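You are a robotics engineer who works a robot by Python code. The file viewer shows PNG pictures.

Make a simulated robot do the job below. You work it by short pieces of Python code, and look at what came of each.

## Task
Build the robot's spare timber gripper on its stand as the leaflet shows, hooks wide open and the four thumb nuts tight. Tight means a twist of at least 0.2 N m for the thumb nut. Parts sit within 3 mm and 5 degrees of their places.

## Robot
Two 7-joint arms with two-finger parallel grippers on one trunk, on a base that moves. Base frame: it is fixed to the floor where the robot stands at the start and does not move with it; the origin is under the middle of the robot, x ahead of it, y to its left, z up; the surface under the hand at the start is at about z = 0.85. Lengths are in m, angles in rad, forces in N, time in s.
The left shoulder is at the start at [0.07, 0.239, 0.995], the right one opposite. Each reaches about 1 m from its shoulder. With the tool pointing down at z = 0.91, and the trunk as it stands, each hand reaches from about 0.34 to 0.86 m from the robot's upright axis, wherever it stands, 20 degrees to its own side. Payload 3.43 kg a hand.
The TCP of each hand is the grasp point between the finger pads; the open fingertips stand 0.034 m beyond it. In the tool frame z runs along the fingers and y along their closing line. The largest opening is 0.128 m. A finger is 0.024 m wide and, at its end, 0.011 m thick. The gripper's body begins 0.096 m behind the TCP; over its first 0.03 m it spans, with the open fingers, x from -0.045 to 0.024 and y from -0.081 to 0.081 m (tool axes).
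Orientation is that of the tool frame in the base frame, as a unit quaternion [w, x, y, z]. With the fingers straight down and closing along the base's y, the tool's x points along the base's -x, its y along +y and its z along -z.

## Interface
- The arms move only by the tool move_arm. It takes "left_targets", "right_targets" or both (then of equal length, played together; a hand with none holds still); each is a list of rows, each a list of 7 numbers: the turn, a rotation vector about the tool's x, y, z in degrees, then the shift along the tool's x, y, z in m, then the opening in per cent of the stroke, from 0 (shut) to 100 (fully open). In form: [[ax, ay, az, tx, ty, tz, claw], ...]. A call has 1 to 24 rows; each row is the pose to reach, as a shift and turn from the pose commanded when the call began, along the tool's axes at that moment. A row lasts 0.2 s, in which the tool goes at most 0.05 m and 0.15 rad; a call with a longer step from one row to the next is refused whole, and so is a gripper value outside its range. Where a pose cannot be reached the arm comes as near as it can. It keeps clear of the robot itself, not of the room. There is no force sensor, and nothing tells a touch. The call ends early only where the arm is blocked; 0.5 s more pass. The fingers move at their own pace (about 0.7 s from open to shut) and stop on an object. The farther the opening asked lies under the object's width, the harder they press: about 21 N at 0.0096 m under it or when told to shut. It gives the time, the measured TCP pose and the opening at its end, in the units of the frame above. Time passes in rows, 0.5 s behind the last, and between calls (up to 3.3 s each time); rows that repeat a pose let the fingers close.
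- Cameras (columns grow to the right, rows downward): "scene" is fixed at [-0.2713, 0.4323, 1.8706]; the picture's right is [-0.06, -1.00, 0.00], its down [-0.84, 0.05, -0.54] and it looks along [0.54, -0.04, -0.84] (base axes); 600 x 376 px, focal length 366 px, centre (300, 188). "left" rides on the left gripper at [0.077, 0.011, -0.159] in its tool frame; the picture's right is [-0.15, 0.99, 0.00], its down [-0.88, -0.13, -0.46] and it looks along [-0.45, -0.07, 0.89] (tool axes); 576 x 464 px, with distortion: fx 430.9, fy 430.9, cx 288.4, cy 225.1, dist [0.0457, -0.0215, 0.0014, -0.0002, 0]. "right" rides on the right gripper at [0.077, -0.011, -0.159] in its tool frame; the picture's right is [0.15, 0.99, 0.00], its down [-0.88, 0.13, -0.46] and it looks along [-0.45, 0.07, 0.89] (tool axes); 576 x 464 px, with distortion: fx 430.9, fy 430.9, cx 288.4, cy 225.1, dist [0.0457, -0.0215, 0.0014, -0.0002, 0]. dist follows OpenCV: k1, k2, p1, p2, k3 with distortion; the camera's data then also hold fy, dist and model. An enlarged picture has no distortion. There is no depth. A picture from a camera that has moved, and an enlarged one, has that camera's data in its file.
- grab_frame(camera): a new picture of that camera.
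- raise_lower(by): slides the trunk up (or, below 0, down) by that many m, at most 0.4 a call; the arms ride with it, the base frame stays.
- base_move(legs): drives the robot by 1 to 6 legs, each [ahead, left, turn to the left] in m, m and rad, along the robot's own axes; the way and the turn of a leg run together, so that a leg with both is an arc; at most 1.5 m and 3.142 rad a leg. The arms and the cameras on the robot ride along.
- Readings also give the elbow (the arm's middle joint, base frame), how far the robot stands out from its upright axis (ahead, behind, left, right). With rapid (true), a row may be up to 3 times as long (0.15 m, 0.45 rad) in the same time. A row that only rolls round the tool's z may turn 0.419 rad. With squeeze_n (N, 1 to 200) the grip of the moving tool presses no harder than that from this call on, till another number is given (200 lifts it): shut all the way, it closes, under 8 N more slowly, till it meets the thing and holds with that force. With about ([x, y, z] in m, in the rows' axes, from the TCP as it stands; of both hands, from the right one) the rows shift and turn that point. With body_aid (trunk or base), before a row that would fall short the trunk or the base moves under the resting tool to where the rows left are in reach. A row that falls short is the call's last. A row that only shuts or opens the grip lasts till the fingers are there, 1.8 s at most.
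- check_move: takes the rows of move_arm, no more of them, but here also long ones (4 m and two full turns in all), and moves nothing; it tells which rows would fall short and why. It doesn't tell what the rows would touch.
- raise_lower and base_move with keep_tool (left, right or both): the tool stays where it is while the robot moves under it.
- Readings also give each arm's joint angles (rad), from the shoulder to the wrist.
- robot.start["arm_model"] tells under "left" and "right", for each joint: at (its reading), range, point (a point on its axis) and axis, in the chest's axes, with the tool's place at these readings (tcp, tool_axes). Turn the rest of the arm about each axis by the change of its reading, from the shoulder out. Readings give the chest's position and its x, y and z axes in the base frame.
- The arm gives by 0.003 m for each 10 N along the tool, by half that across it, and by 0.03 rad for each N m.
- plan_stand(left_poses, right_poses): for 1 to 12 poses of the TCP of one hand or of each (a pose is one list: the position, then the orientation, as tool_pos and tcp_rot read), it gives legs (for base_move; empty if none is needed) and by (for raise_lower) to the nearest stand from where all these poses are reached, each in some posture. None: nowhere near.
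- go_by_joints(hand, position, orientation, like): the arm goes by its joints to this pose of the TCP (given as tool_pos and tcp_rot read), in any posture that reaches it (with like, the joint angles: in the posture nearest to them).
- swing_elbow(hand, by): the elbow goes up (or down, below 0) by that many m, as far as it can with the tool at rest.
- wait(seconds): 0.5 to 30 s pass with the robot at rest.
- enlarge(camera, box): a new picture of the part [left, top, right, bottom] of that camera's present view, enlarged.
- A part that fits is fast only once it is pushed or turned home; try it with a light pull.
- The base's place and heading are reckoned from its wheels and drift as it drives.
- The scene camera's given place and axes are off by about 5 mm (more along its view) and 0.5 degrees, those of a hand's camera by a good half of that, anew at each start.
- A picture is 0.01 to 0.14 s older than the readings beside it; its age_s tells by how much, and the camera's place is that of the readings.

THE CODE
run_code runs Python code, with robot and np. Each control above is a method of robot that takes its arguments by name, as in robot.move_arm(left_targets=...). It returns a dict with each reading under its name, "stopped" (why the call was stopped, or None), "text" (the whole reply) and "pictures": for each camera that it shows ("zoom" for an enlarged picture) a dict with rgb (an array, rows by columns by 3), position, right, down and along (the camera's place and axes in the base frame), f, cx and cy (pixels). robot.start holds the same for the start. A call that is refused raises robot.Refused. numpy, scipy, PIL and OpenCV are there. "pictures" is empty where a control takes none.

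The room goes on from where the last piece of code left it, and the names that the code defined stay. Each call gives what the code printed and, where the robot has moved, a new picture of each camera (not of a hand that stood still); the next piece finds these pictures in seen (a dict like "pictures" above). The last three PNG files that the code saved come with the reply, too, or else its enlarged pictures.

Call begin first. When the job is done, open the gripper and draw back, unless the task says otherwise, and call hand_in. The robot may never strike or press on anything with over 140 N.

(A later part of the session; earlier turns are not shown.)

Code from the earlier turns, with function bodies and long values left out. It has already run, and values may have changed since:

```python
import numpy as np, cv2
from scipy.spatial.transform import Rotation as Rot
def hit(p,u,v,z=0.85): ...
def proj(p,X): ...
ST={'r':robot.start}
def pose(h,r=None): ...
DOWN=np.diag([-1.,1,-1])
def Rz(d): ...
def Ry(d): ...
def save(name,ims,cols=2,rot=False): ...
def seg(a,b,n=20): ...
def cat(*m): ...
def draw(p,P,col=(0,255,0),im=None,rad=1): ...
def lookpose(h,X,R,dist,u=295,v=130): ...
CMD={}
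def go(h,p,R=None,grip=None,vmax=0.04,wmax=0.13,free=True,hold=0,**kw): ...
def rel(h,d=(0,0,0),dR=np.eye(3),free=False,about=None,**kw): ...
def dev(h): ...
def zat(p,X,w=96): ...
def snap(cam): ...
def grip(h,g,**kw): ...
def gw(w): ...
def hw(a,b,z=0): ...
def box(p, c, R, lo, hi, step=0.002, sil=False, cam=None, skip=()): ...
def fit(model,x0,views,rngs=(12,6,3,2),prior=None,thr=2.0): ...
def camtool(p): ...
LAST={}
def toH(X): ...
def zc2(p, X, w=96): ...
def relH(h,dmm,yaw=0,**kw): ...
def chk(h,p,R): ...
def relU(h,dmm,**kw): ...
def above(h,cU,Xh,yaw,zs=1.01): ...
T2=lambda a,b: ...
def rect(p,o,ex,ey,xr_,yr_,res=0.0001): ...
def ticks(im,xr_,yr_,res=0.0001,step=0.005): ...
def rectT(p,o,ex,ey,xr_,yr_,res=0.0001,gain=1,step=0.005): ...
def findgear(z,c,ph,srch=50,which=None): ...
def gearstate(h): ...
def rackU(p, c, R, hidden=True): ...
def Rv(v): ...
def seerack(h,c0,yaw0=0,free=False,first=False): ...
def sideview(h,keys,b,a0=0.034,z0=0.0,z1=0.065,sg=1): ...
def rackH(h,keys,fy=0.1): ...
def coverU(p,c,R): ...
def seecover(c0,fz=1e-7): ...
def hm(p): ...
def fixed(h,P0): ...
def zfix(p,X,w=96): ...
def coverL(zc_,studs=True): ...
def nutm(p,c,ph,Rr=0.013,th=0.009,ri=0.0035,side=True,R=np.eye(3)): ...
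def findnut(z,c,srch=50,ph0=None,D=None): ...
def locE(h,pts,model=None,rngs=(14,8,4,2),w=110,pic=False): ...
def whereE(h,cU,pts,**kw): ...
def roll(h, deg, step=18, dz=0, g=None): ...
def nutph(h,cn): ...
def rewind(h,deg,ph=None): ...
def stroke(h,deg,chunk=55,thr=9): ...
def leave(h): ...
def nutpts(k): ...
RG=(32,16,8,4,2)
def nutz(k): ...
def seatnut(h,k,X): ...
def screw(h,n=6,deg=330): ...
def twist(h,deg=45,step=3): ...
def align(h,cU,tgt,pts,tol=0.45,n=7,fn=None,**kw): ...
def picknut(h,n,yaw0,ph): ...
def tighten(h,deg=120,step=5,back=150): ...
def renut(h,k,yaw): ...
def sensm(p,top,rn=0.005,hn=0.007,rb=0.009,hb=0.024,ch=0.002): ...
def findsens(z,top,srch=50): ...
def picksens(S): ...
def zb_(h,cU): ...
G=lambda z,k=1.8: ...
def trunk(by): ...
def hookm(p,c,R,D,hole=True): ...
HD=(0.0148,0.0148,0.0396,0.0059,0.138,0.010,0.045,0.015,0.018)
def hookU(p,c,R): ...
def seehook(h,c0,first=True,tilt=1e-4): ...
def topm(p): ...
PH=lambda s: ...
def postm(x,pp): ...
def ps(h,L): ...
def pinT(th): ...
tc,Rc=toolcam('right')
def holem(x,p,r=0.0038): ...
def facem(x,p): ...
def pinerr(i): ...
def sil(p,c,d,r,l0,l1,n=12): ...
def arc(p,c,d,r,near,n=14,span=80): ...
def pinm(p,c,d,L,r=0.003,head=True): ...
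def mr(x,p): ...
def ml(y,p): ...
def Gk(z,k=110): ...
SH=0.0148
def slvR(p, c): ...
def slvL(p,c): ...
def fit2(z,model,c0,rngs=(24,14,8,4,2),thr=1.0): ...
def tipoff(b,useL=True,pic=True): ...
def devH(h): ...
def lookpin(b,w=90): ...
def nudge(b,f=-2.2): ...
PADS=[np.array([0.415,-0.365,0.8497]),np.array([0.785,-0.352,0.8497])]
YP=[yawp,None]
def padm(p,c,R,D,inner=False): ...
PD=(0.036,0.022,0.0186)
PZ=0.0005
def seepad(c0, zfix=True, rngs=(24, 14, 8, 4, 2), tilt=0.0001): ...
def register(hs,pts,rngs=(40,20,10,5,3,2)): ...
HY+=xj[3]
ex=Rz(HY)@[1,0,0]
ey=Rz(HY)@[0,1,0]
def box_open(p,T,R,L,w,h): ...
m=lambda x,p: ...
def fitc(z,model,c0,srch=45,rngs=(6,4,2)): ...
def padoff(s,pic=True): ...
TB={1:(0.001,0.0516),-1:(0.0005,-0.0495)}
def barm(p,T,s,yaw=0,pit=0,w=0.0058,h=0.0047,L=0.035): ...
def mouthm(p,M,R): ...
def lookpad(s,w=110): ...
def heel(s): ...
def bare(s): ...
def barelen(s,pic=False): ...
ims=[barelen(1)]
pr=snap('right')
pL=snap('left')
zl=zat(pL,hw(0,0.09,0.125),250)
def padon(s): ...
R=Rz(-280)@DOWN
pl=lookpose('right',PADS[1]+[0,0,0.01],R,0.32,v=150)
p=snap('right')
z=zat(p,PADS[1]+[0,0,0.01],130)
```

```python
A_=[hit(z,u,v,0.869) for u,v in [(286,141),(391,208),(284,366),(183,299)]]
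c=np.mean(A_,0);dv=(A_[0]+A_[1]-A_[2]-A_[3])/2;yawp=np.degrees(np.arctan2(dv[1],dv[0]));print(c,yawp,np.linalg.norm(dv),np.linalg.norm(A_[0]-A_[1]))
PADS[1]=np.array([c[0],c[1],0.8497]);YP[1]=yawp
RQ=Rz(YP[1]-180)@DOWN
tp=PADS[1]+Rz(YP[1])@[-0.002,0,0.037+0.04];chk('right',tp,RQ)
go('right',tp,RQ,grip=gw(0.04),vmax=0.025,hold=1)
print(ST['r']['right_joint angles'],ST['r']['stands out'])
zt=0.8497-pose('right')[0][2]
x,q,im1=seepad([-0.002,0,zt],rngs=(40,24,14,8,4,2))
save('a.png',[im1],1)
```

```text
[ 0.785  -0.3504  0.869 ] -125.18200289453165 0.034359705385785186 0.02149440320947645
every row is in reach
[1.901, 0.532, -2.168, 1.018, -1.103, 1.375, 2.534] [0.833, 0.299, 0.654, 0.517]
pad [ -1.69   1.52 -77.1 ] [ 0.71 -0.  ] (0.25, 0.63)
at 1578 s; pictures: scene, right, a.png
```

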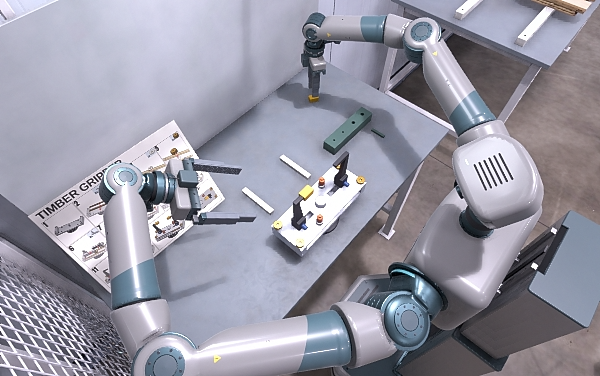

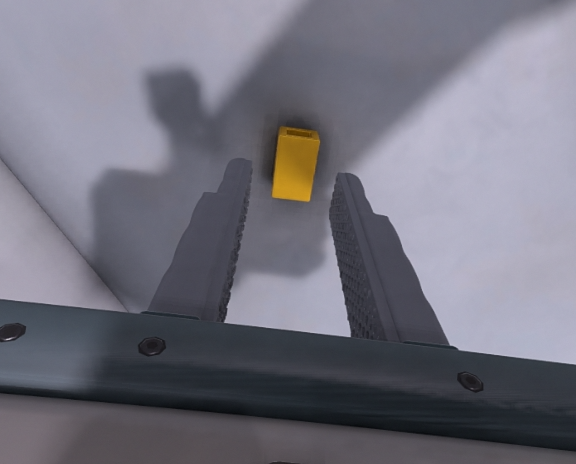

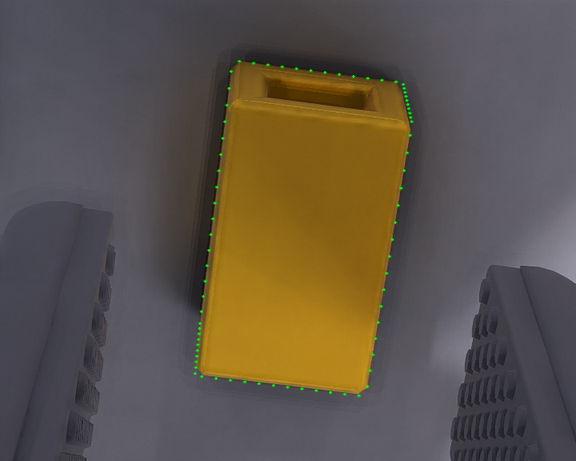

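```python
relU('right',[x[0]*1e3+2,x[1]*1e3,0]);rel('right',[0,0,-0.03],Rz(x[3]),vmax=0.012,hold=1)
zt=0.8497-CMD['right'][0][2]
x,q,im2=seepad([-0.002,0,zt]);assert q[1]>0.5 and abs(x[1])<0.003
relU('right',[0,x[1]*1e3,-9.5],vmax=0.005,hold=1);print(dev('right'))
print(grip('right',gw(0.026)),grip('right',gw(0.021)),grip('right',0),dev('right'))
zt=0.8497-0.5*(CMD['right'][0][2]+pose('right')[0][2])
rel('right',[0,0,0.01],vmax=0.005);rel('right',[-0.03,0,0.06],vmax=0.02,hold=1)
x,q,im=seepad([-0.002,0,zt]);cp=x[:3].copy()
cm=np.array([cp[0]-0.018,0,cp[2]+0.0099])
save('a.png',[im],1)
```

```text
pad [ -1.92  -0.53 -47.01] [ 0.21 -0.  ] (0.34, 0.55)
(array([ 1.5, -0.3, -0.9]), array([-4. ,  1.5, -3.6]))
0.0262 0.0217 0.021 (array([-0.1,  0. , -0.4]), array([ 2.2,  0. , -3.6]))
pad [ -1.59   0.08 -37.3 ] [1.38 0.  ] (0.78, 0.42)
at 1584 s; pictures: scene, right, a.png
```

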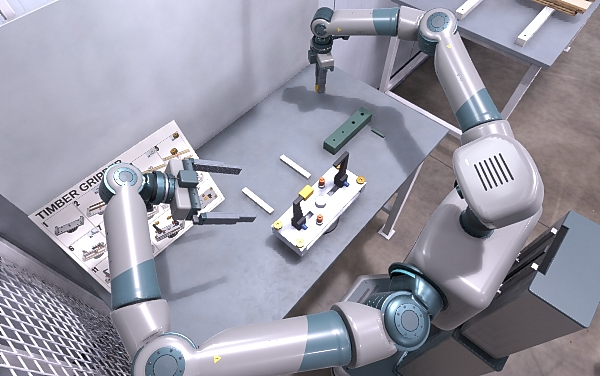

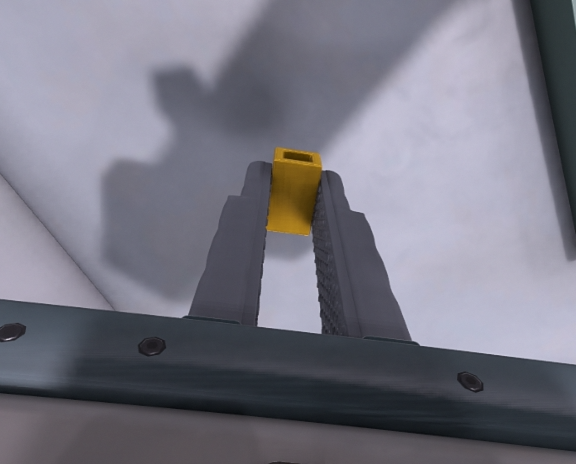

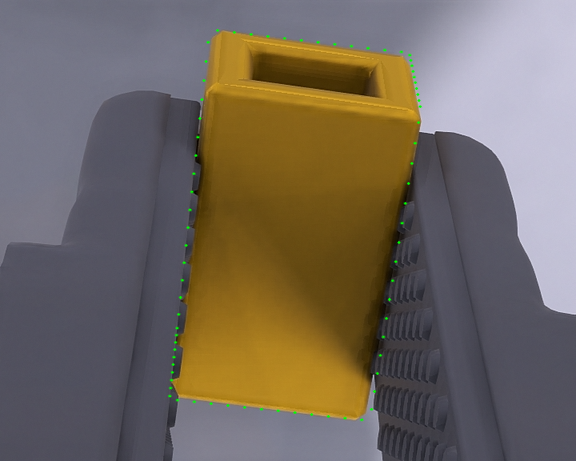

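```python
go('right',[0.68,-0.30,1.15],Rz(-275)@DOWN)
above('right',cm,hw(0,-0.034,0.215),HY-270,zs=1.15)
print(ST['r']['right_joint angles'])
RQ=Rz(HY-270)@DOWN
go('right',hw(0.0005,-0.034,0.1685)-Rz(HY-270)@cm,RQ,vmax=0.012,hold=1)
print(ST['r']['right_joint angles'],dev('right'))
pr=snap('right');zr=zat(pr,hw(0,-0.05,0.17),130)
pL=snap('left');zl=zat(pL,hw(0,-0.04,0.169),90)
save('a.png',[Gk(zr,170),Gk(zl,200)],2)
```

```text
[2.58, 0.178, -1.977, 1.88, -0.625, 1.239, 2.902]
[2.566, 0.148, -2.047, 1.96, -0.654, 1.108, 2.916] (array([ 0.2, -0.3, -0.6]), array([-3.7, -5.5, -4.5]))
at 1591 s; pictures: scene, right, a.png
```

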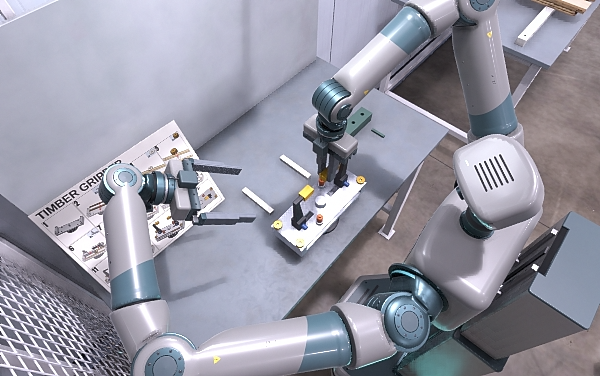

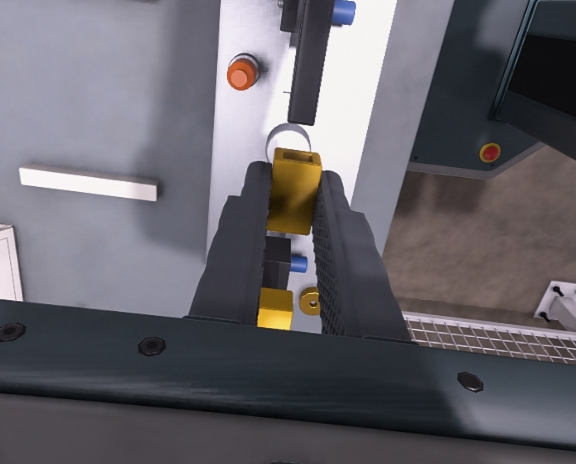

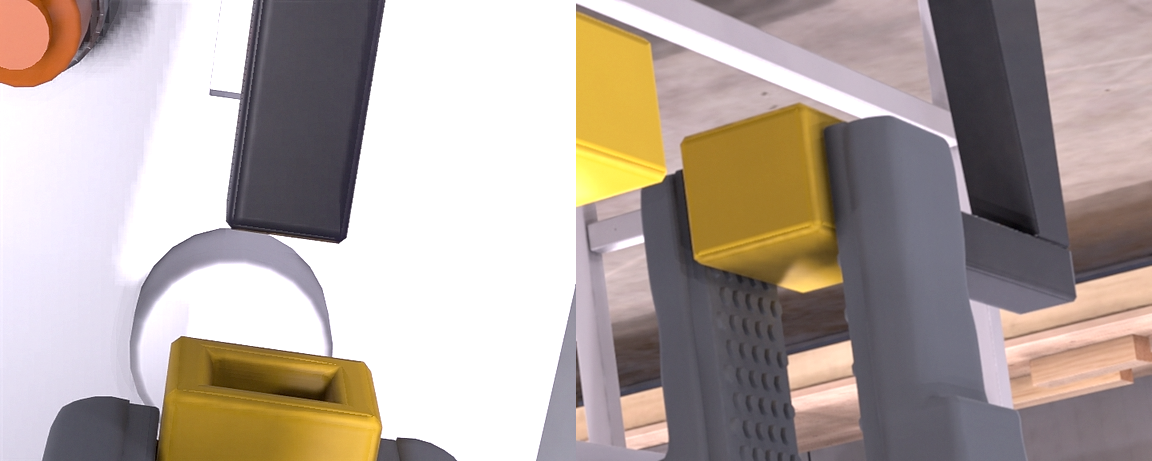

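```python
def padoff2(pic=True):
    s=-1;T0=hw(TB[s][0],TB[s][1],0.169);pr=snap('right');t,Rt=camtool(pr);Ru=Rt@DOWN;M0=t+Ru@cm
    zr=zat(pr,T0,130);TR,q1=fitc(zr,lambda p,c:barm(p,c,s),T0)
    pL=snap('left');zl=zat(pL,hw(0,-0.05,0.169),100)
    def hl(p,c):
        f=lambda a,b,z:c+ex*a-ey*b+[0,0,z];w,h=0.0058,0.0047
        return cat(seg(f(-w,.045,h),f(-w,.059,h),12),seg(f(-w,.0597,h),f(w,.0597,h),12),seg(f(w,.0597,-h),f(w,.0597,h),12),seg(f(w,.035,h),f(w,.058,h),8))
    def pe(p,c):
        f=lambda x,y,z:c+Ru@np.array([x,y,z]);w,h=0.0106,0.0095;L=0.0357
        return cat(seg(f(L,-w*.9,-h),f(L,w*.9,-h),12),seg(f(L,-w*.9,h),f(L,w*.9,h),8),seg(f(L,w,-h*.9),f(L,w,h*.9),12),seg(f(L,-w,-h*.9),f(L,-w,h*.9),8),seg(f(L,w,h),f(0.003,w,h),12))
    TL,q2=fitc(zl,hl,T0,srch=35);ML,q3=fitc(zl,pe,M0,srch=35)
    A=[];B=[]
    for pp,vec in ((zr,TR-M0),(zl,TL-ML)):
        v=T0-pp['position'];v/=np.linalg.norm(v);Pm=np.eye(3)-np.outer(v,v);A.append(Pm);B.append(Pm@vec)
    e,res_,_,_=np.linalg.lstsq(np.vstack(A),np.concatenate(B),rcond=None);e=Rz(HY).T@e*1e3
    print('tip-mouth',np.round(e,2),'res',np.round(np.sqrt(res_)*1e3,2),q1,q2,q3,'M',np.round(toH(M0)*1e3,1),'TR',np.round(toH(TR)*1e3,1),devH('right'))
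    mm=lambda x,p:barm(p,TR+zr['right']*x[0]+zr['down']*x[1],s,x[2],0,x[3]);x,q=fit(mm,[0,0,0,0.0058],[zr],rngs=(5,3,2),prior=[1,1,100,1]);print('bar yaw',x[2],x[3]*1e3,'tool',np.round(Rot.from_matrix(Ru@Rz(HY-270).T).as_rotvec(degrees=True),2))
    if pic: save('a.png',[draw(zr,np.vstack([barm(zr,TR,s)[0],mouthm(zr,M0,Ru)[0]]),im=Gk(zr,170)),draw(zl,np.vstack([hl(zl,TL)[0],pe(zl,ML)[0]]),im=Gk(zl,200))],2)
    return e
e=padoff2()
```

```text
tip-mouth [  1.77 -15.74   0.78] res [0.48] (0.72, 0.62) (0.15, 0.86) (0.54, 0.75) M [ -1.  -34.4 167.7] TR [  0.5 -50.1 168.7] (array([ 0.2, -0.3, -0.6]), array([-3.6, -5.6, -4.5]))
bar yaw 0.49840833850277866 5.915248376089097 tool [-0.05 -0.06 -0.12]
at 1591 s; pictures: a.png
```

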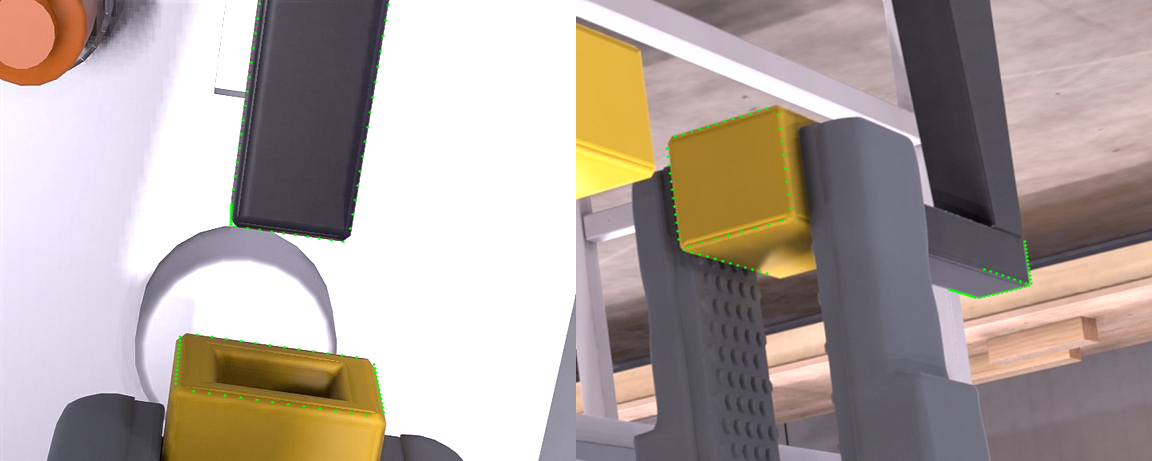

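```python
relH('right',[e[0]-0.2,e[1]+4,e[2]*0.8],yaw=0.3,vmax=0.004,hold=1)
e=padoff2();print(ST['r']['right_joint angles'])
```

```text
tip-mouth [-0.3  -5.23  0.27] res [0.19] (0.24, 0.94) (0.15, 0.68) (0.33, 0.75) M [  2.9 -45.6 168.1] TR [  2.5 -50.7 168.2] (array([-0.6,  0.3, -0.4]), array([-1.5, -0.3, -0.8]))
bar yaw 0.11321088747783653 5.950670820609091 tool [-0.08 -0.13  0.15]
[2.566, 0.173, -2.056, 1.974, -0.665, 1.114, 2.901]
at 1592 s; pictures: scene, right, a.png
```

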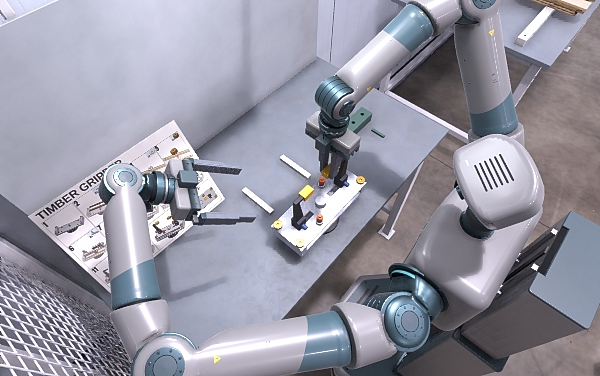

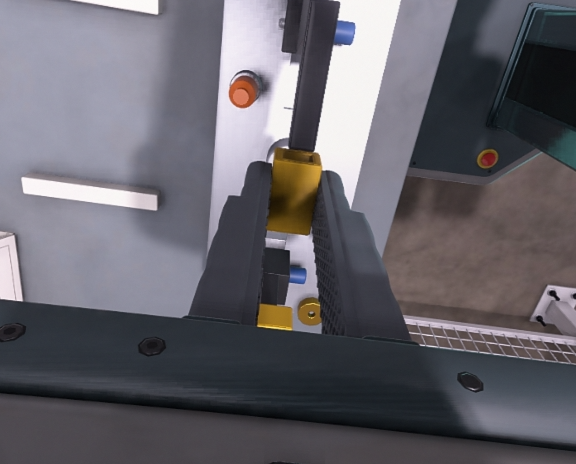

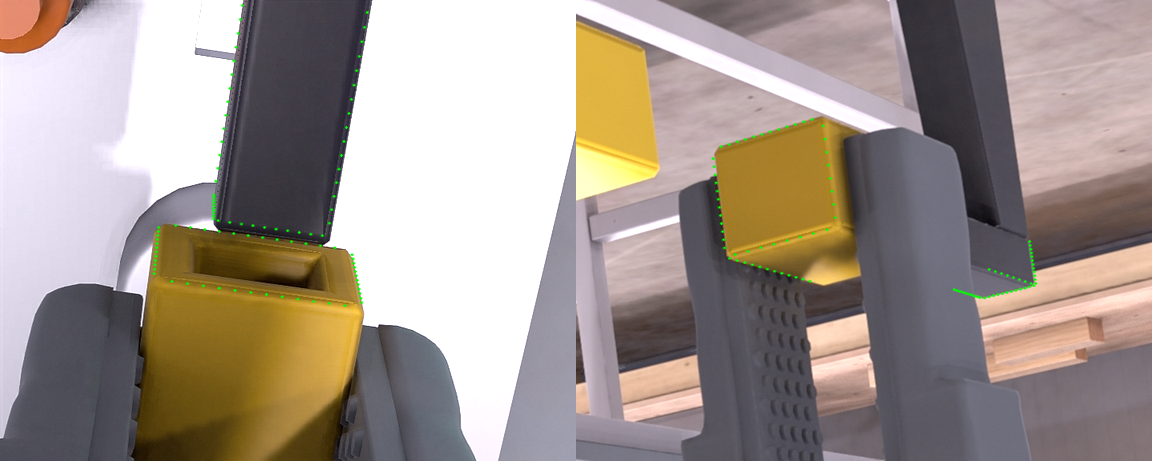

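```python
relH('right',[-0.2,-2.4,0.2],vmax=0.003);tr=-2.0
while tr<46:
    st=2.5 if tr<35 else 1.2
    relH('right',[0,-st,0],vmax=0.003);tr+=st
    print(round(tr,1),devH('right'))
    if devH('right')[0][1]>(2.6 if tr<35 else 3.0): break
save('a.png',[barelen(-1)],1);print(ST['r']['right_joint angles'])
```

```text
0.5 (array([0.9, 0.1, 1. ]), array([-1.5, -0.3, -0.8]))
3.0 (array([ 0.5, -1.2, -0.1]), array([-1.5, -0.3, -0.8]))
5.5 (array([-0.8,  0.7,  0.5]), array([-1.5, -0.3, -0.8]))
8.0 (array([-0.1,  0.6,  0.2]), array([-1.5, -0.3,  1.1]))
10.5 (array([-0. ,  2.4,  0.4]), array([ 1.9, -3.2,  1.1]))
13.0 (array([ 0. , -0.5, -0.5]), array([-3.4, -1.1, -0.8]))
15.5 (array([0.7, 1.1, 0. ]), array([-0.8, -2.1, -0.8]))
18.0 (array([ 0.6, -1.3,  0.3]), array([-0.8, -2.1, -0.8]))
20.5 (array([ 0.1, -0.9,  1.3]), array([-0.8, -2.1, -0.8]))
23.0 (array([-0.4, -0.9, -0.1]), array([-0.8, -2.1, -0.8]))
25.5 (array([-1.1,  0.9,  0.1]), array([-0.8, -2.1, -0.8]))
28.0 (array([-0.2, -1.4,  0. ]), array([-3.4, -1.1, -0.8]))
30.5 (array([ 0.1, -0.1,  1.2]), array([-3.4, -1.1, -0.8]))
33.0 (array([1.1, 0.9, 0.9]), array([-0.8, -2.1, -0.8]))
35.5 (array([-0. ,  0.3,  0.5]), array([-0.8, -2.1, -0.8]))
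36.7 (array([-0. ,  1.5,  0.5]), array([-0.8, -2.1, -0.8]))
37.9 (array([0.6, 2.2, 0.8]), array([ 3.7, -2.4, -0.8]))
39.1 (array([0.6, 3. , 0.9]), array([ 3.7, -2.4, -0.8]))
40.3 (array([-0. ,  2.1,  1.4]), array([ 7.4, -0.9, -2.6]))
41.5 (array([0.2, 3. , 2.8]), array([11.9, -1.1, -0.8]))
42.7 (array([0.1, 3.8, 2.9]), array([15.3, -4. ,  1.1]))
bare 28.03 heel [   1.7 -117.   176.3] (0.6, 0.71) (array([0.1, 3.8, 2.9]), array([15.3, -4. ,  1.1]))
[2.585, 0.286, -2.087, 2.054, -0.693, 1.112, 2.871]
at 1605 s; pictures: scene, right, a.png
```

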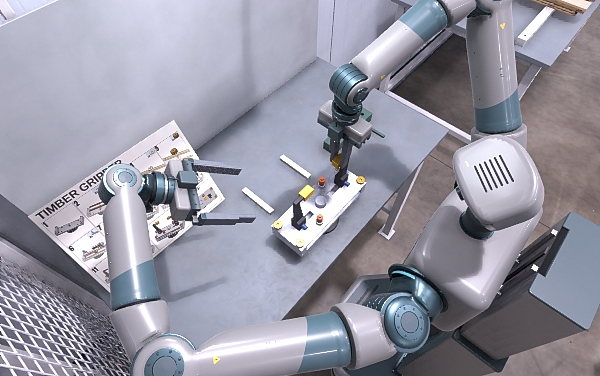

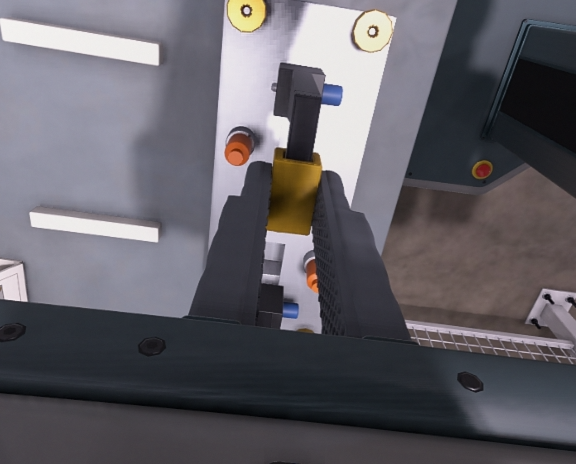

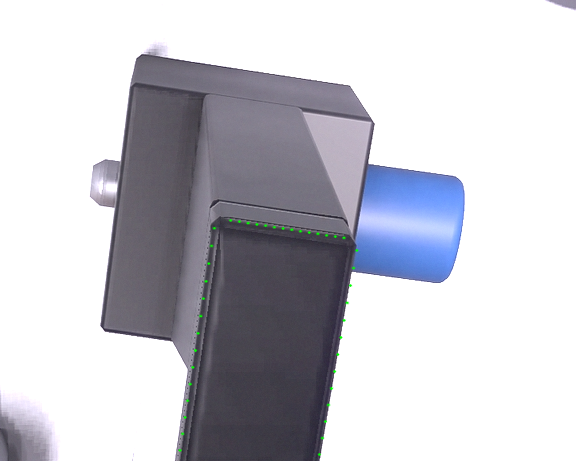

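```python
ims=[]
relH('right',[0,8,0],vmax=0.003);barelen(-1)
for i in range(3):
    relH('right',[0,2.3,0],vmax=0.003);im=barelen(-1)
ims.append(im)
for i in range(12):
    relH('right',[0,-2 if i<5 else -1.2,0],vmax=0.003);print(devH('right')[0],end=' ')
    if i>=5 and devH('right')[0][1]>2.6: break
ims.append(barelen(-1))
save('a.png',ims,2)
```

```text
bare 28.12 heel [   1.6 -112.8  174.6] (0.56, 0.73) (array([ 1. ,  0.9, -0.3]), array([ 1.1, -1.4, -3.4]))
bare 27.86 heel [   1.7 -110.8  174.9] (0.4, 0.68) (array([ 0.4, -0.6, -0.3]), array([-4.1,  0.7, -0.8]))
bare 30.58 heel [   2.3 -110.8  173.7] (0.34, 0.79) (array([-0.1, -0.3, -0.8]), array([-4.1,  0.7, -0.8]))
bare 30.52 heel [   1.3 -108.3  173.6] (0.3, 1.0) (array([ 0.2, -0.9, -1.1]), array([-4.1,  0.7, -0.8]))
[ 1.  -0.9 -0.9] [ 0.  -0.8  0.5] [-0.2 -0.1  1.6] [0.6 0.6 2.2] [0.5 2.1 2.4] [1.1 0.6 1.7] [0.6 1.3 1.1] [0.7 2.1 1.2] [0.5 3.  1.3] bare 28.02 heel [   2.5 -117.2  174.8] (0.44, 0.83) (array([0.5, 3. , 1.3]), array([11.9, -1.1, -0.8]))
at 1612 s; pictures: scene, a.png
```

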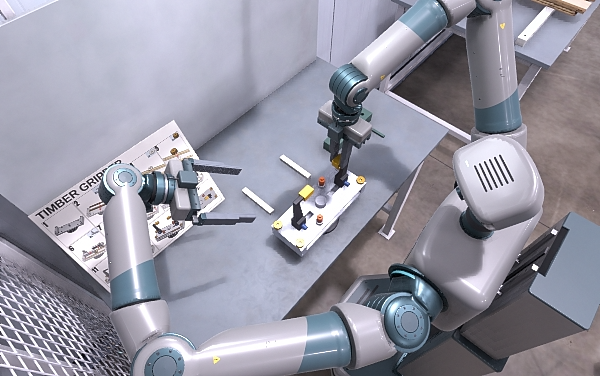

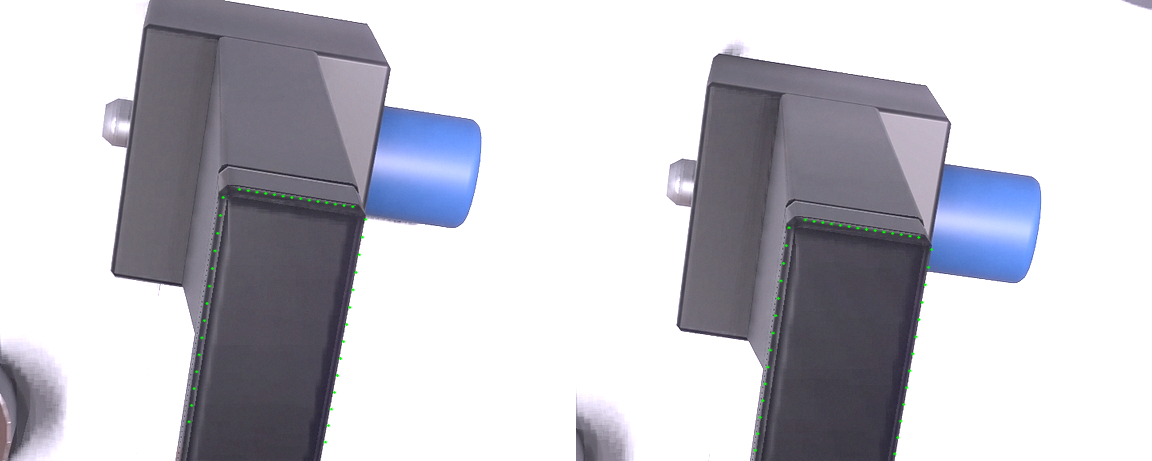

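```python
def padc(s): return CMD['right'][0]+CMD['right'][1]@DOWN@(cm+[0.016,0,0])
def bare2(s):
    # distance of the heel from the mouth, in the hand's own axes
    pr=snap('right');t,Rt=camtool(pr);Ru=Rt@DOWN;M0=t+Ru@cm;u=-Ru[:,0];w=Ru[:,1];n=Ru[:,2]
    c0=M0+u*0.028+n*0.005;zr=zat(pr,c0,110)
    hm_=lambda p,c:cat(seg(c-w*0.005,c+w*0.005,14),seg(c+w*0.0058,c+w*0.0058-u*0.02,14),seg(c-w*0.0058,c-w*0.0058-u*0.02,14))
    c,q=fitc(zr,hm_,c0,srch=60);v=c-zr['position'];c=zr['position']+v*((c0-zr['position'])@n)/(v@n)
    print('bare',round((c-M0)@u*1e3,2),'heel',np.round(toH(c)*1e3,1),q,devH('right'))
    return draw(zr,hm_(zr,c)[0],im=Gk(zr,130))
ims=[bare2(-1)]
rel('right',ey*0.002+np.array([0,0,0.0012]),Rv(ex*2.0),about=padc(-1),vmax=0.003,wmax=0.012,hold=1);bare2(-1)
for i in range(6):
    relH('right',[0,-1.2,0],vmax=0.003);im=bare2(-1)
    if devH('right')[0][1]>4.0: break
save('a.png',ims+[im],2)
```

```text
bare 28.2 heel [   2.5 -117.4  174.4] (0.23, 0.88) (array([0.5, 3. , 1.3]), array([11.9, -1.1, -0.8]))
bare 29.1 heel [   1.8 -119.   172.8] (0.56, 0.6) (array([-0.5,  1.6, -0.3]), array([ 5.6, -1.8, -3.4]))
bare 27.81 heel [   1.6 -117.9  172.8] (0.18, 0.73) (array([-0.7,  2.8, -0.2]), array([ 7.4, -1.1,  1.1]))
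bare 27.8 heel [   1.6 -118.1  172.8] (0.21, 0.71) (array([-0.6,  3.7, -0.2]), array([ 9.3, -0.2, -1.5]))
bare 27.79 heel [   1.8 -117.8  173.5] (0.2, 0.71) (array([0.7, 4.8, 1.4]), array([11.9, -1.4,  1.1]))
at 1614 s; pictures: scene, a.png
```

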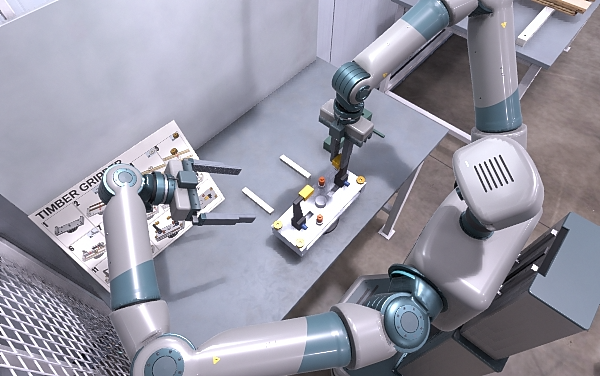

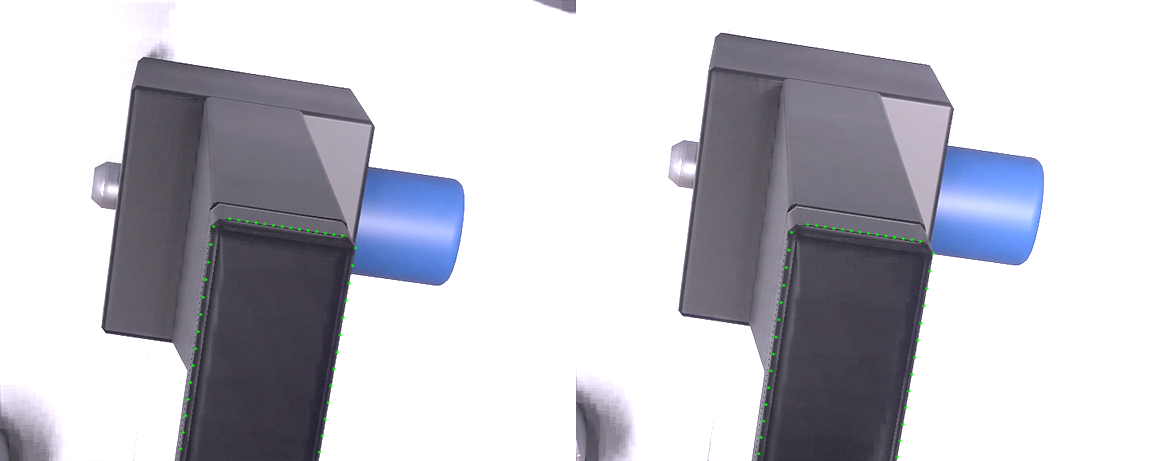

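```python
relH('right',[0,4,0],vmax=0.003);bare2(-1)
rel('right',ey*0.0045-np.array([0,0,0.0012]),Rv(ex*-2.0),about=padc(-1),vmax=0.002,wmax=0.012,hold=1);bare2(-1)
for i in range(3):
    relH('right',[0,2.0,0],vmax=0.003);im=bare2(-1)
save('a.png',[im],1)
```

```text
bare 27.8 heel [   2.2 -117.1  174.6] (0.19, 0.71) (array([ 0.7,  1.7, -0.2]), array([ 5.6, -1.8, -3.4]))
bare 29.21 heel [   2.5 -114.8  174.5] (0.38, 0.69) (array([1.1, 0.5, 0.1]), array([ 6.6,  1. , -0.8]))
bare 27.84 heel [   2.  -110.6  174.4] (0.21, 0.68) (array([ 1.2, -0.1,  0.5]), array([ 2.9, -0.5, -0.8]))
bare 30.04 heel [   1.9 -112.5  174.3] (0.08, 0.64) (array([-0.4, -1.2,  0.3]), array([ 2.9, -0.5, -0.8]))
bare 29.33 heel [   2.7 -110.5  173.6] (0.21, 0.69) (array([ 0.7, -1. , -0.8]), array([ 1.1, -1.4, -0.8]))
at 1618 s; pictures: scene, right, a.png
```

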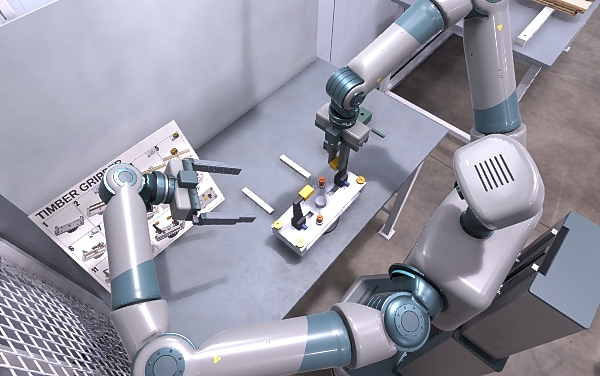

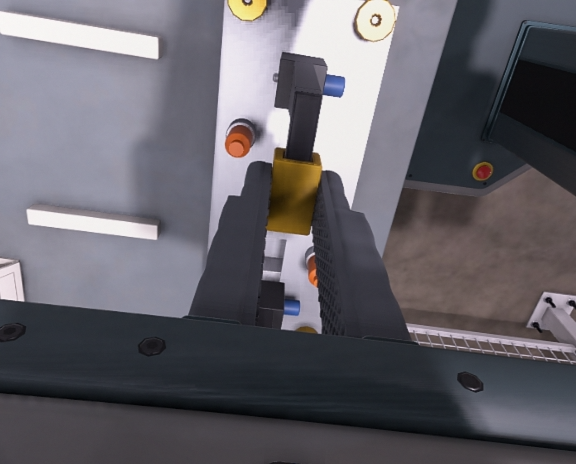

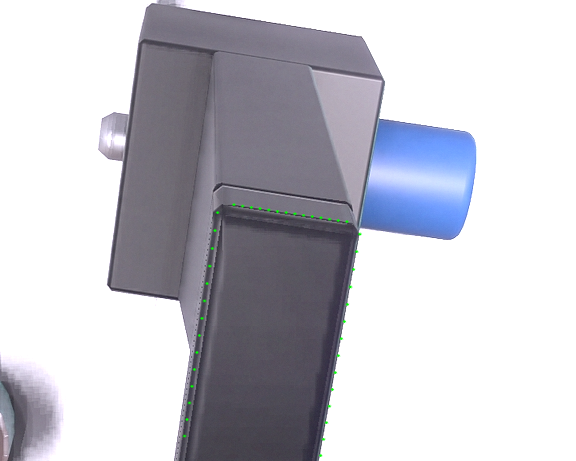

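```python
for i in range(12):
    relH('right',[0,-2 if i<3 else -1.2,0],vmax=0.003);print(devH('right')[0],end=' ')
    if i>=4 and devH('right')[0][1]>2.4: break
bare2(-1)
relH('right',[0,4.5,0],vmax=0.002,hold=1);bare2(-1)
print(grip('right',gw(0.0225)),grip('right',gw(0.036)),devH('right'))
relH('right',[0,0,25],vmax=0.008);relH('right',[0,-17,30],vmax=0.02,hold=1)
save('a.png',[padon(-1)],1)
```

```text
[ 0.4 -1.   0.2] [ 0.2  0.4 -0.4] [-0.3  1.2  0.8] [-0.   0.9  0.1] [0.1 2.  0.1] [1.  2.6 0.3] bare 28.08 heel [   1.9 -114.4  174. ] (0.23, 0.78) (array([1. , 2.6, 0.3]), array([ 9.3, -0. , -0.8]))
bare 27.98 heel [   1.6 -111.6  173.6] (0.38, 0.78) (array([ 0.5, -0.5,  1.1]), array([ 5.5, -1.6,  1.1]))
0.0222 0.0364 (array([ 0.8,  1.3, -1.2]), array([ 1.3,  3.1, -2.6]))
pad [  2.41 -65.28   0.53] (0.41, 0.71) heel [   2.15 -111.08  173.8 ] (0.48, 0.83) bare 27.79
at 1626 s; pictures: scene, right, a.png
```

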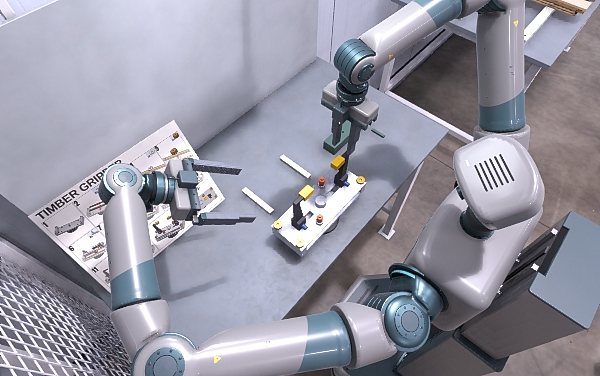

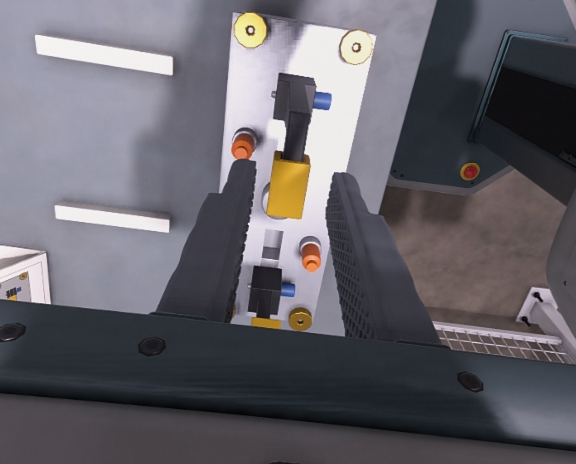

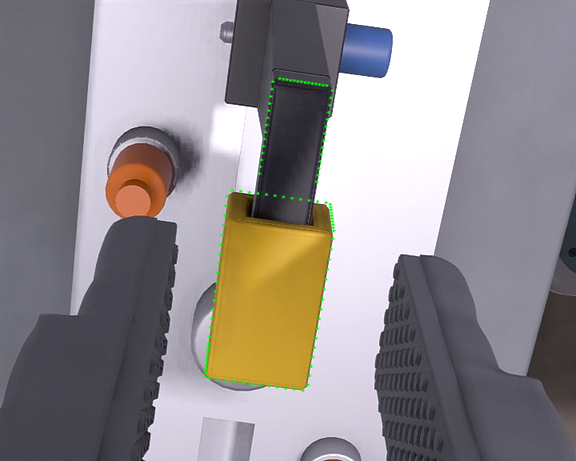

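```python
def sleeve(s):
    t,Rt=locE('right',PH(s),rngs=RG)
    z=zc2(LAST['p'],hw(0,0.105*s,0.055),90)
    def sm(x,p):
        f=lambda a,b,zz:hw(x[0]+a,x[1]+b*s,zz)
        return cat(seg(f(-SH+.001,SH,0.0364),f(SH-.001,SH,0.0364),24),seg(f(-SH,SH,0.038),f(-SH,SH,0.075),10),seg(f(SH,SH,0.038),f(SH,SH,0.075),10),seg(f(SH,SH,0.0758),f(SH,0.004,0.0758),8),seg(f(-SH,SH,0.0758),f(-SH,0.004,0.0758),8))
    x,q=fit(sm,[0,0.0955*s+0.0008],[z],rngs=(20,10,5,3,2),thr=1.0);print('sleeve',s,x*1e3,q)
    return draw(z,sm(x,z)[0],im=Gk(z,170))
go('right',hw(0,-0.110,0.25),Rz(HY-270)@DOWN,hold=1)
save('a.png',[sleeve(-1)],1)
```

```text
locE 5 [ 0.2 -0.3  0.3 -0.  -0.4 -1.5] (0.05, 0.76)
sleeve -1 [  1.3082 -95.7769] (0.3, 0.92)
at 1627 s; pictures: scene, right, a.png
```

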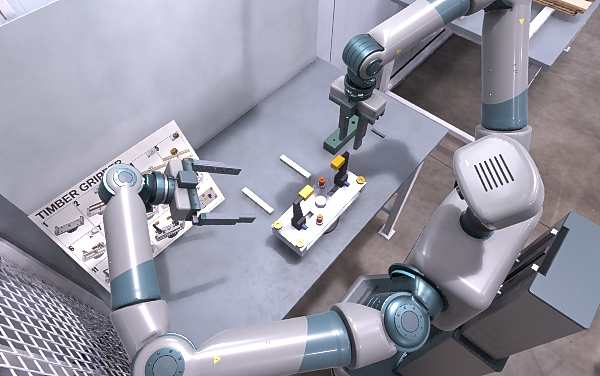

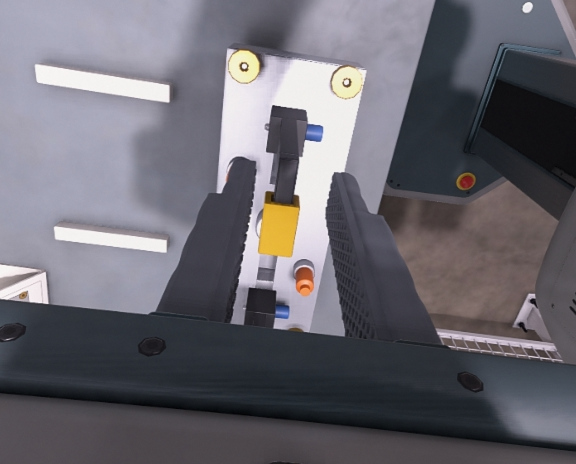

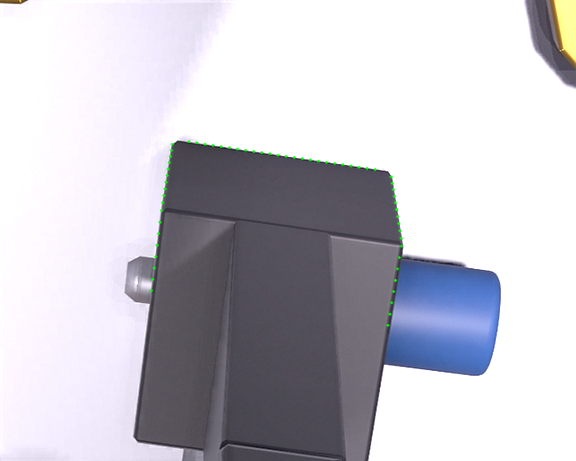

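```python
rel('left',[0,0.08,0.02],free=True)
go('left',[0.52,0.40,1.17],Rz(-90)@DOWN);print(ST['r']['stands out'])
go('right',hw(0,-0.02,0.27))
roll('right',180)
go('right',hw(0,0.112,0.25),Rz(HY-90)@DOWN,hold=1)
ims=[sleeve(1)]
go('right',hw(0,0.088,0.25),hold=1)
ims.append(padon(1))
save('a.png',ims,2)
```

```text
[0.576, 0.299, 0.675, 0.447]
locE 5 [ 0.2  0.   0.8  0.1 -0.7 -1.4] (0.06, 0.73)
sleeve 1 [ 1.2023 96.7618] (0.13, 0.88)
pad [ 1.61 66.43  0.21] (0.35, 0.7) heel [  1.78 111.85 173.8 ] (0.69, 0.83) bare 27.42
at 1637 s; pictures: scene, right, left, a.png
```

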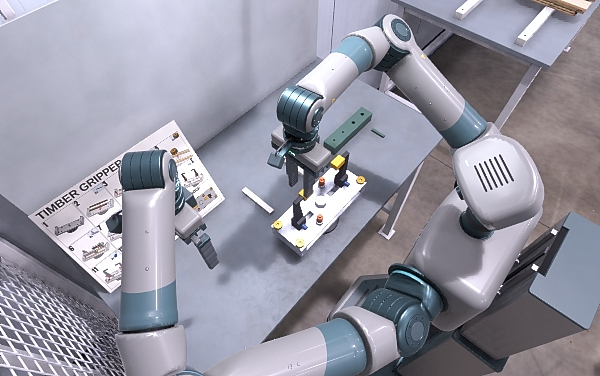

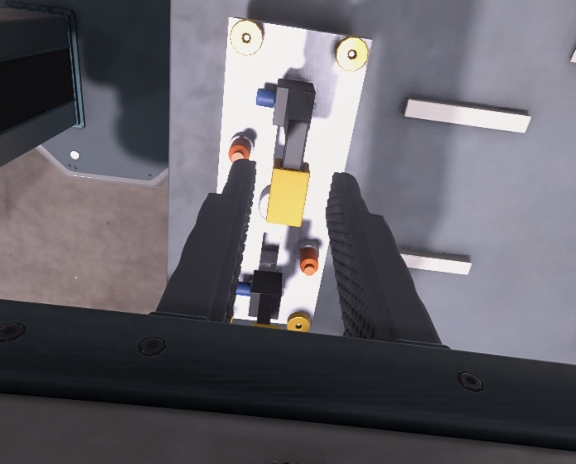

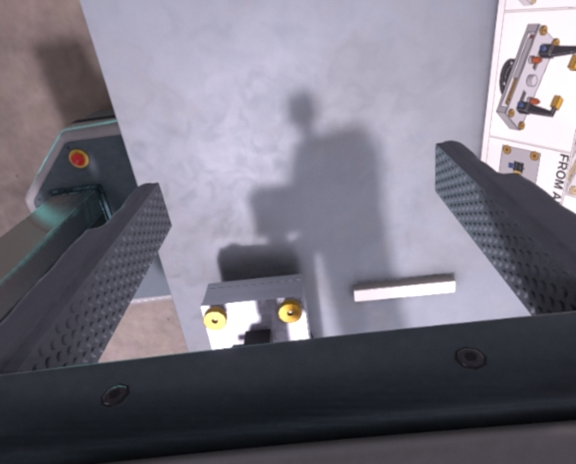

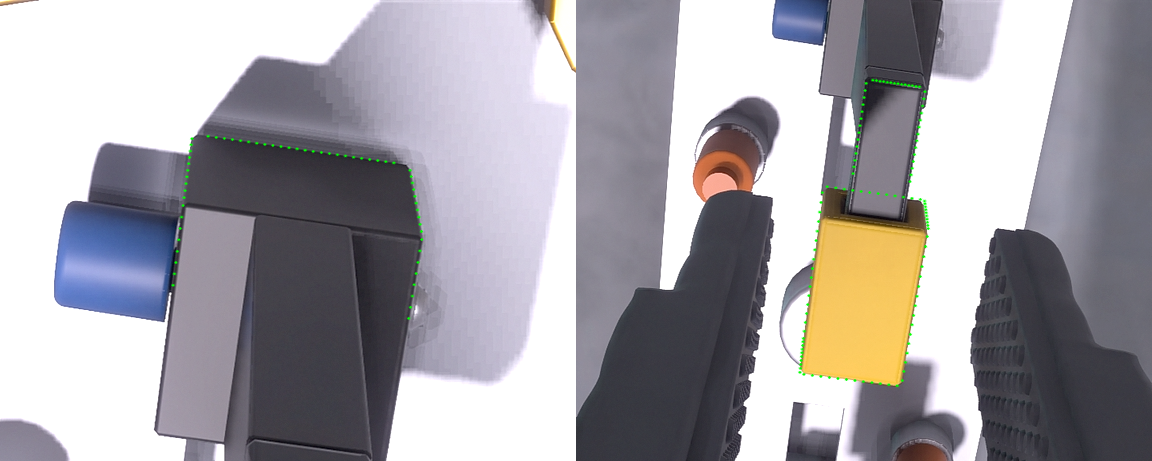

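```python
def padon2(s):
    t,Rt=locE('right',PH(s),rngs=RG);z=zc2(LAST['p'],hw(0,0.08*s,0.17),200)
    Rb=Rz(HY+90*s)
    pm=lambda x,p:box(p,hw(x[0],x[1],0.1588),Rb@Rz(x[2]),[-.018,-.011,PZ],[.018,.011,PZ+PD[2]],step=(16,12,10),sil=True)
    c,q=fitc(z,lambda p,c:box(p,c,Rb,[-.018,-.011,PZ],[.018,.011,PZ+PD[2]],step=(16,12,10),sil=True),hw(0.001,0.066*s,0.1588))
    c=toH(hit(z,*proj(z,c)[0],hw(0,0,0.1588)[2]))
    x,q=fit(pm,[c[0],c[1],0],[z],rngs=(6,4,2),prior=[1,1,100])
    hm_=lambda p,c:cat(seg(c-ex*0.005,c+ex*0.005,14),seg(c+ex*0.0058,c+ex*0.0058-ey*s*0.02,14),seg(c-ex*0.0058,c-ex*0.0058-ey*s*0.02,14))
    c,q2=fitc(z,hm_,hw(0.001,0.1115*s,0.1738),srch=25);c=hit(z,*proj(z,c)[0],hw(0,0,0.1738)[2])
    print('pad',np.round(x*[1e3,1e3,1],2),q,'heel',np.round(toH(c)*1e3,2),q2,'bare',round((toH(c)[1]*s-x[1]*s-0.018)*1e3,2))
    return draw(z,np.vstack([pm(x,z)[0],hm_(z,c)[0]]),im=Gk(z,200))
ims=[padon2(1)];sleeve(1)
go('right',hw(0.004,0.10,0.26),hold=1);ims.append(padon2(1));sleeve(1)
save('a.png',ims,2)
```

```text
locE 5 [-0.1 -0.1  0.2 -2.1  0.9 -1.5] (0.06, 0.75)
pad [ 1.14 65.6   0.05] (0.23, 0.71) heel [  1.36 111.85 173.8 ] (0.17, 0.9) bare 28.25
locE 5 [-0.1 -0.1  0.2 -2.   0.9 -1.5] (0.06, 0.75)
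sleeve 1 [ 1.1052 96.7632] (0.24, 0.78)
locE 5 [-0.1  0.   1.3 -0.5  0.3 -0.3] (0.05, 0.76)
pad [ 1.36 65.57 -0.24] (0.23, 0.7) heel [  1.54 111.04 173.8 ] (0.22, 0.76) bare 27.47
locE 5 [-0.1  0.   1.3 -0.5  0.3 -0.3] (0.05, 0.76)
sleeve 1 [ 1.3695 96.7899] (0.25, 0.83)
at 1638 s; pictures: scene, right, a.png
```

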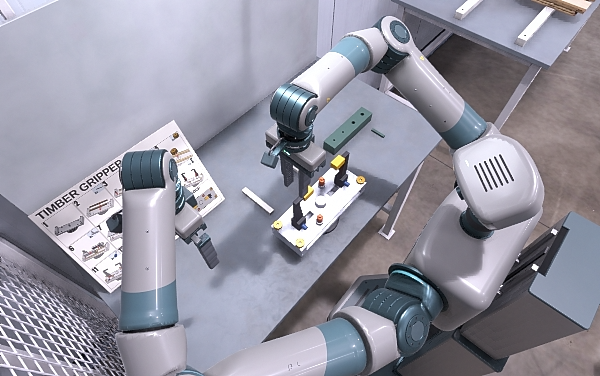

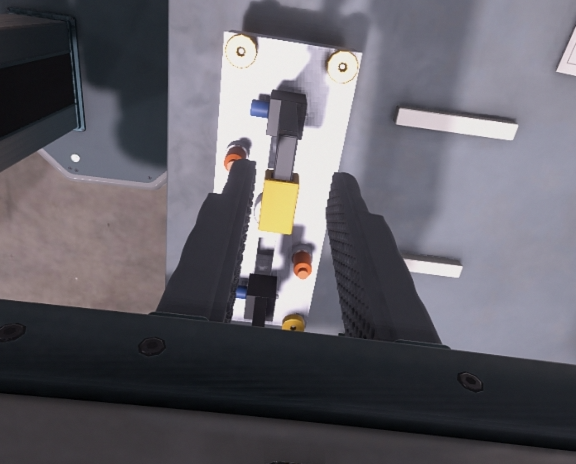

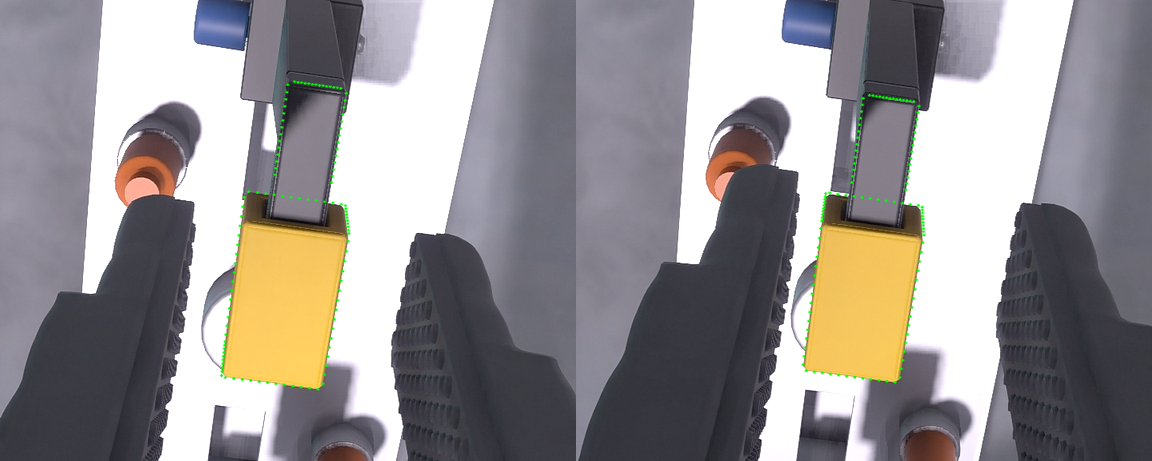

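```python
go('right',hw(0,-0.02,0.27))
roll('right',-180)
go('right',hw(0,-0.092,0.25),Rz(HY-270)@DOWN,hold=1)
ims=[padon2(-1)];sleeve(-1)
save('a.png',ims,1)
```

```text
locE 5 [-0.1 -0.   1.   0.6  2.3 -1.1] (0.07, 0.77)
pad [  1.62 -64.3    0.4 ] (0.23, 0.78) heel [   1.37 -110.43  173.8 ] (0.33, 0.9) bare 28.13
locE 5 [-0.1 -0.   1.   0.6  2.3 -1.1] (0.07, 0.77)
sleeve -1 [  1.3339 -95.3787] (0.29, 0.92)
at 1646 s; pictures: scene, right, a.png
```

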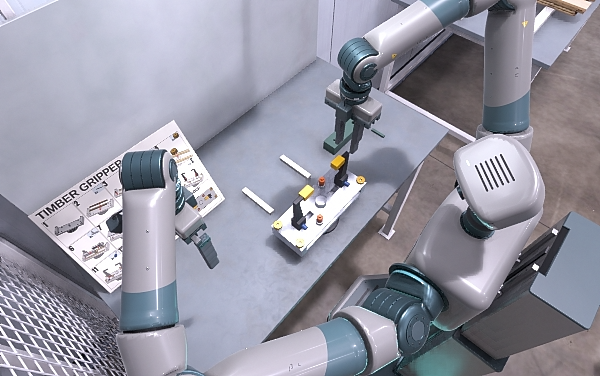

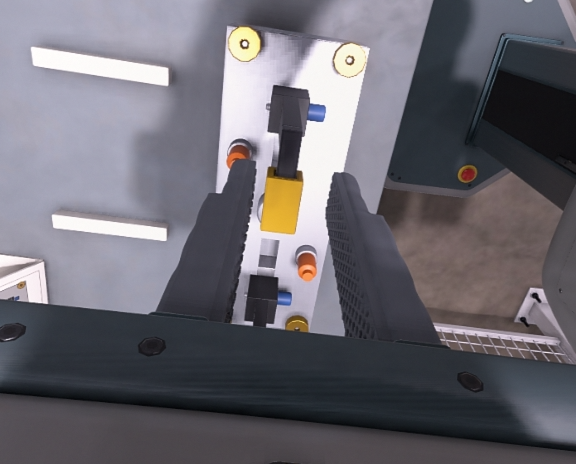

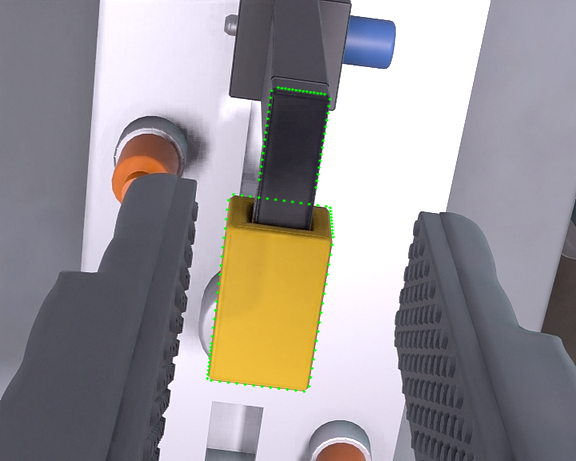

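```python
go('right',hw(0.12,-0.10,0.27))
roll('right',90)
R=Rz(HY-180)@Ry(-35)@DOWN
pl=lookpose('right',hw(0.03,-0.03,0.03),R,0.40,v=150);print(pl,pl+R@tc,pl-R[:,2]*0.236);chk('right',pl,R)
```

```text
[0.6289 0.0189 1.0917] [0.7887 0.0285 1.1799] [0.7642 0.0162 1.2851]
every row is in reach
at 1649 s; pictures: scene, right
```

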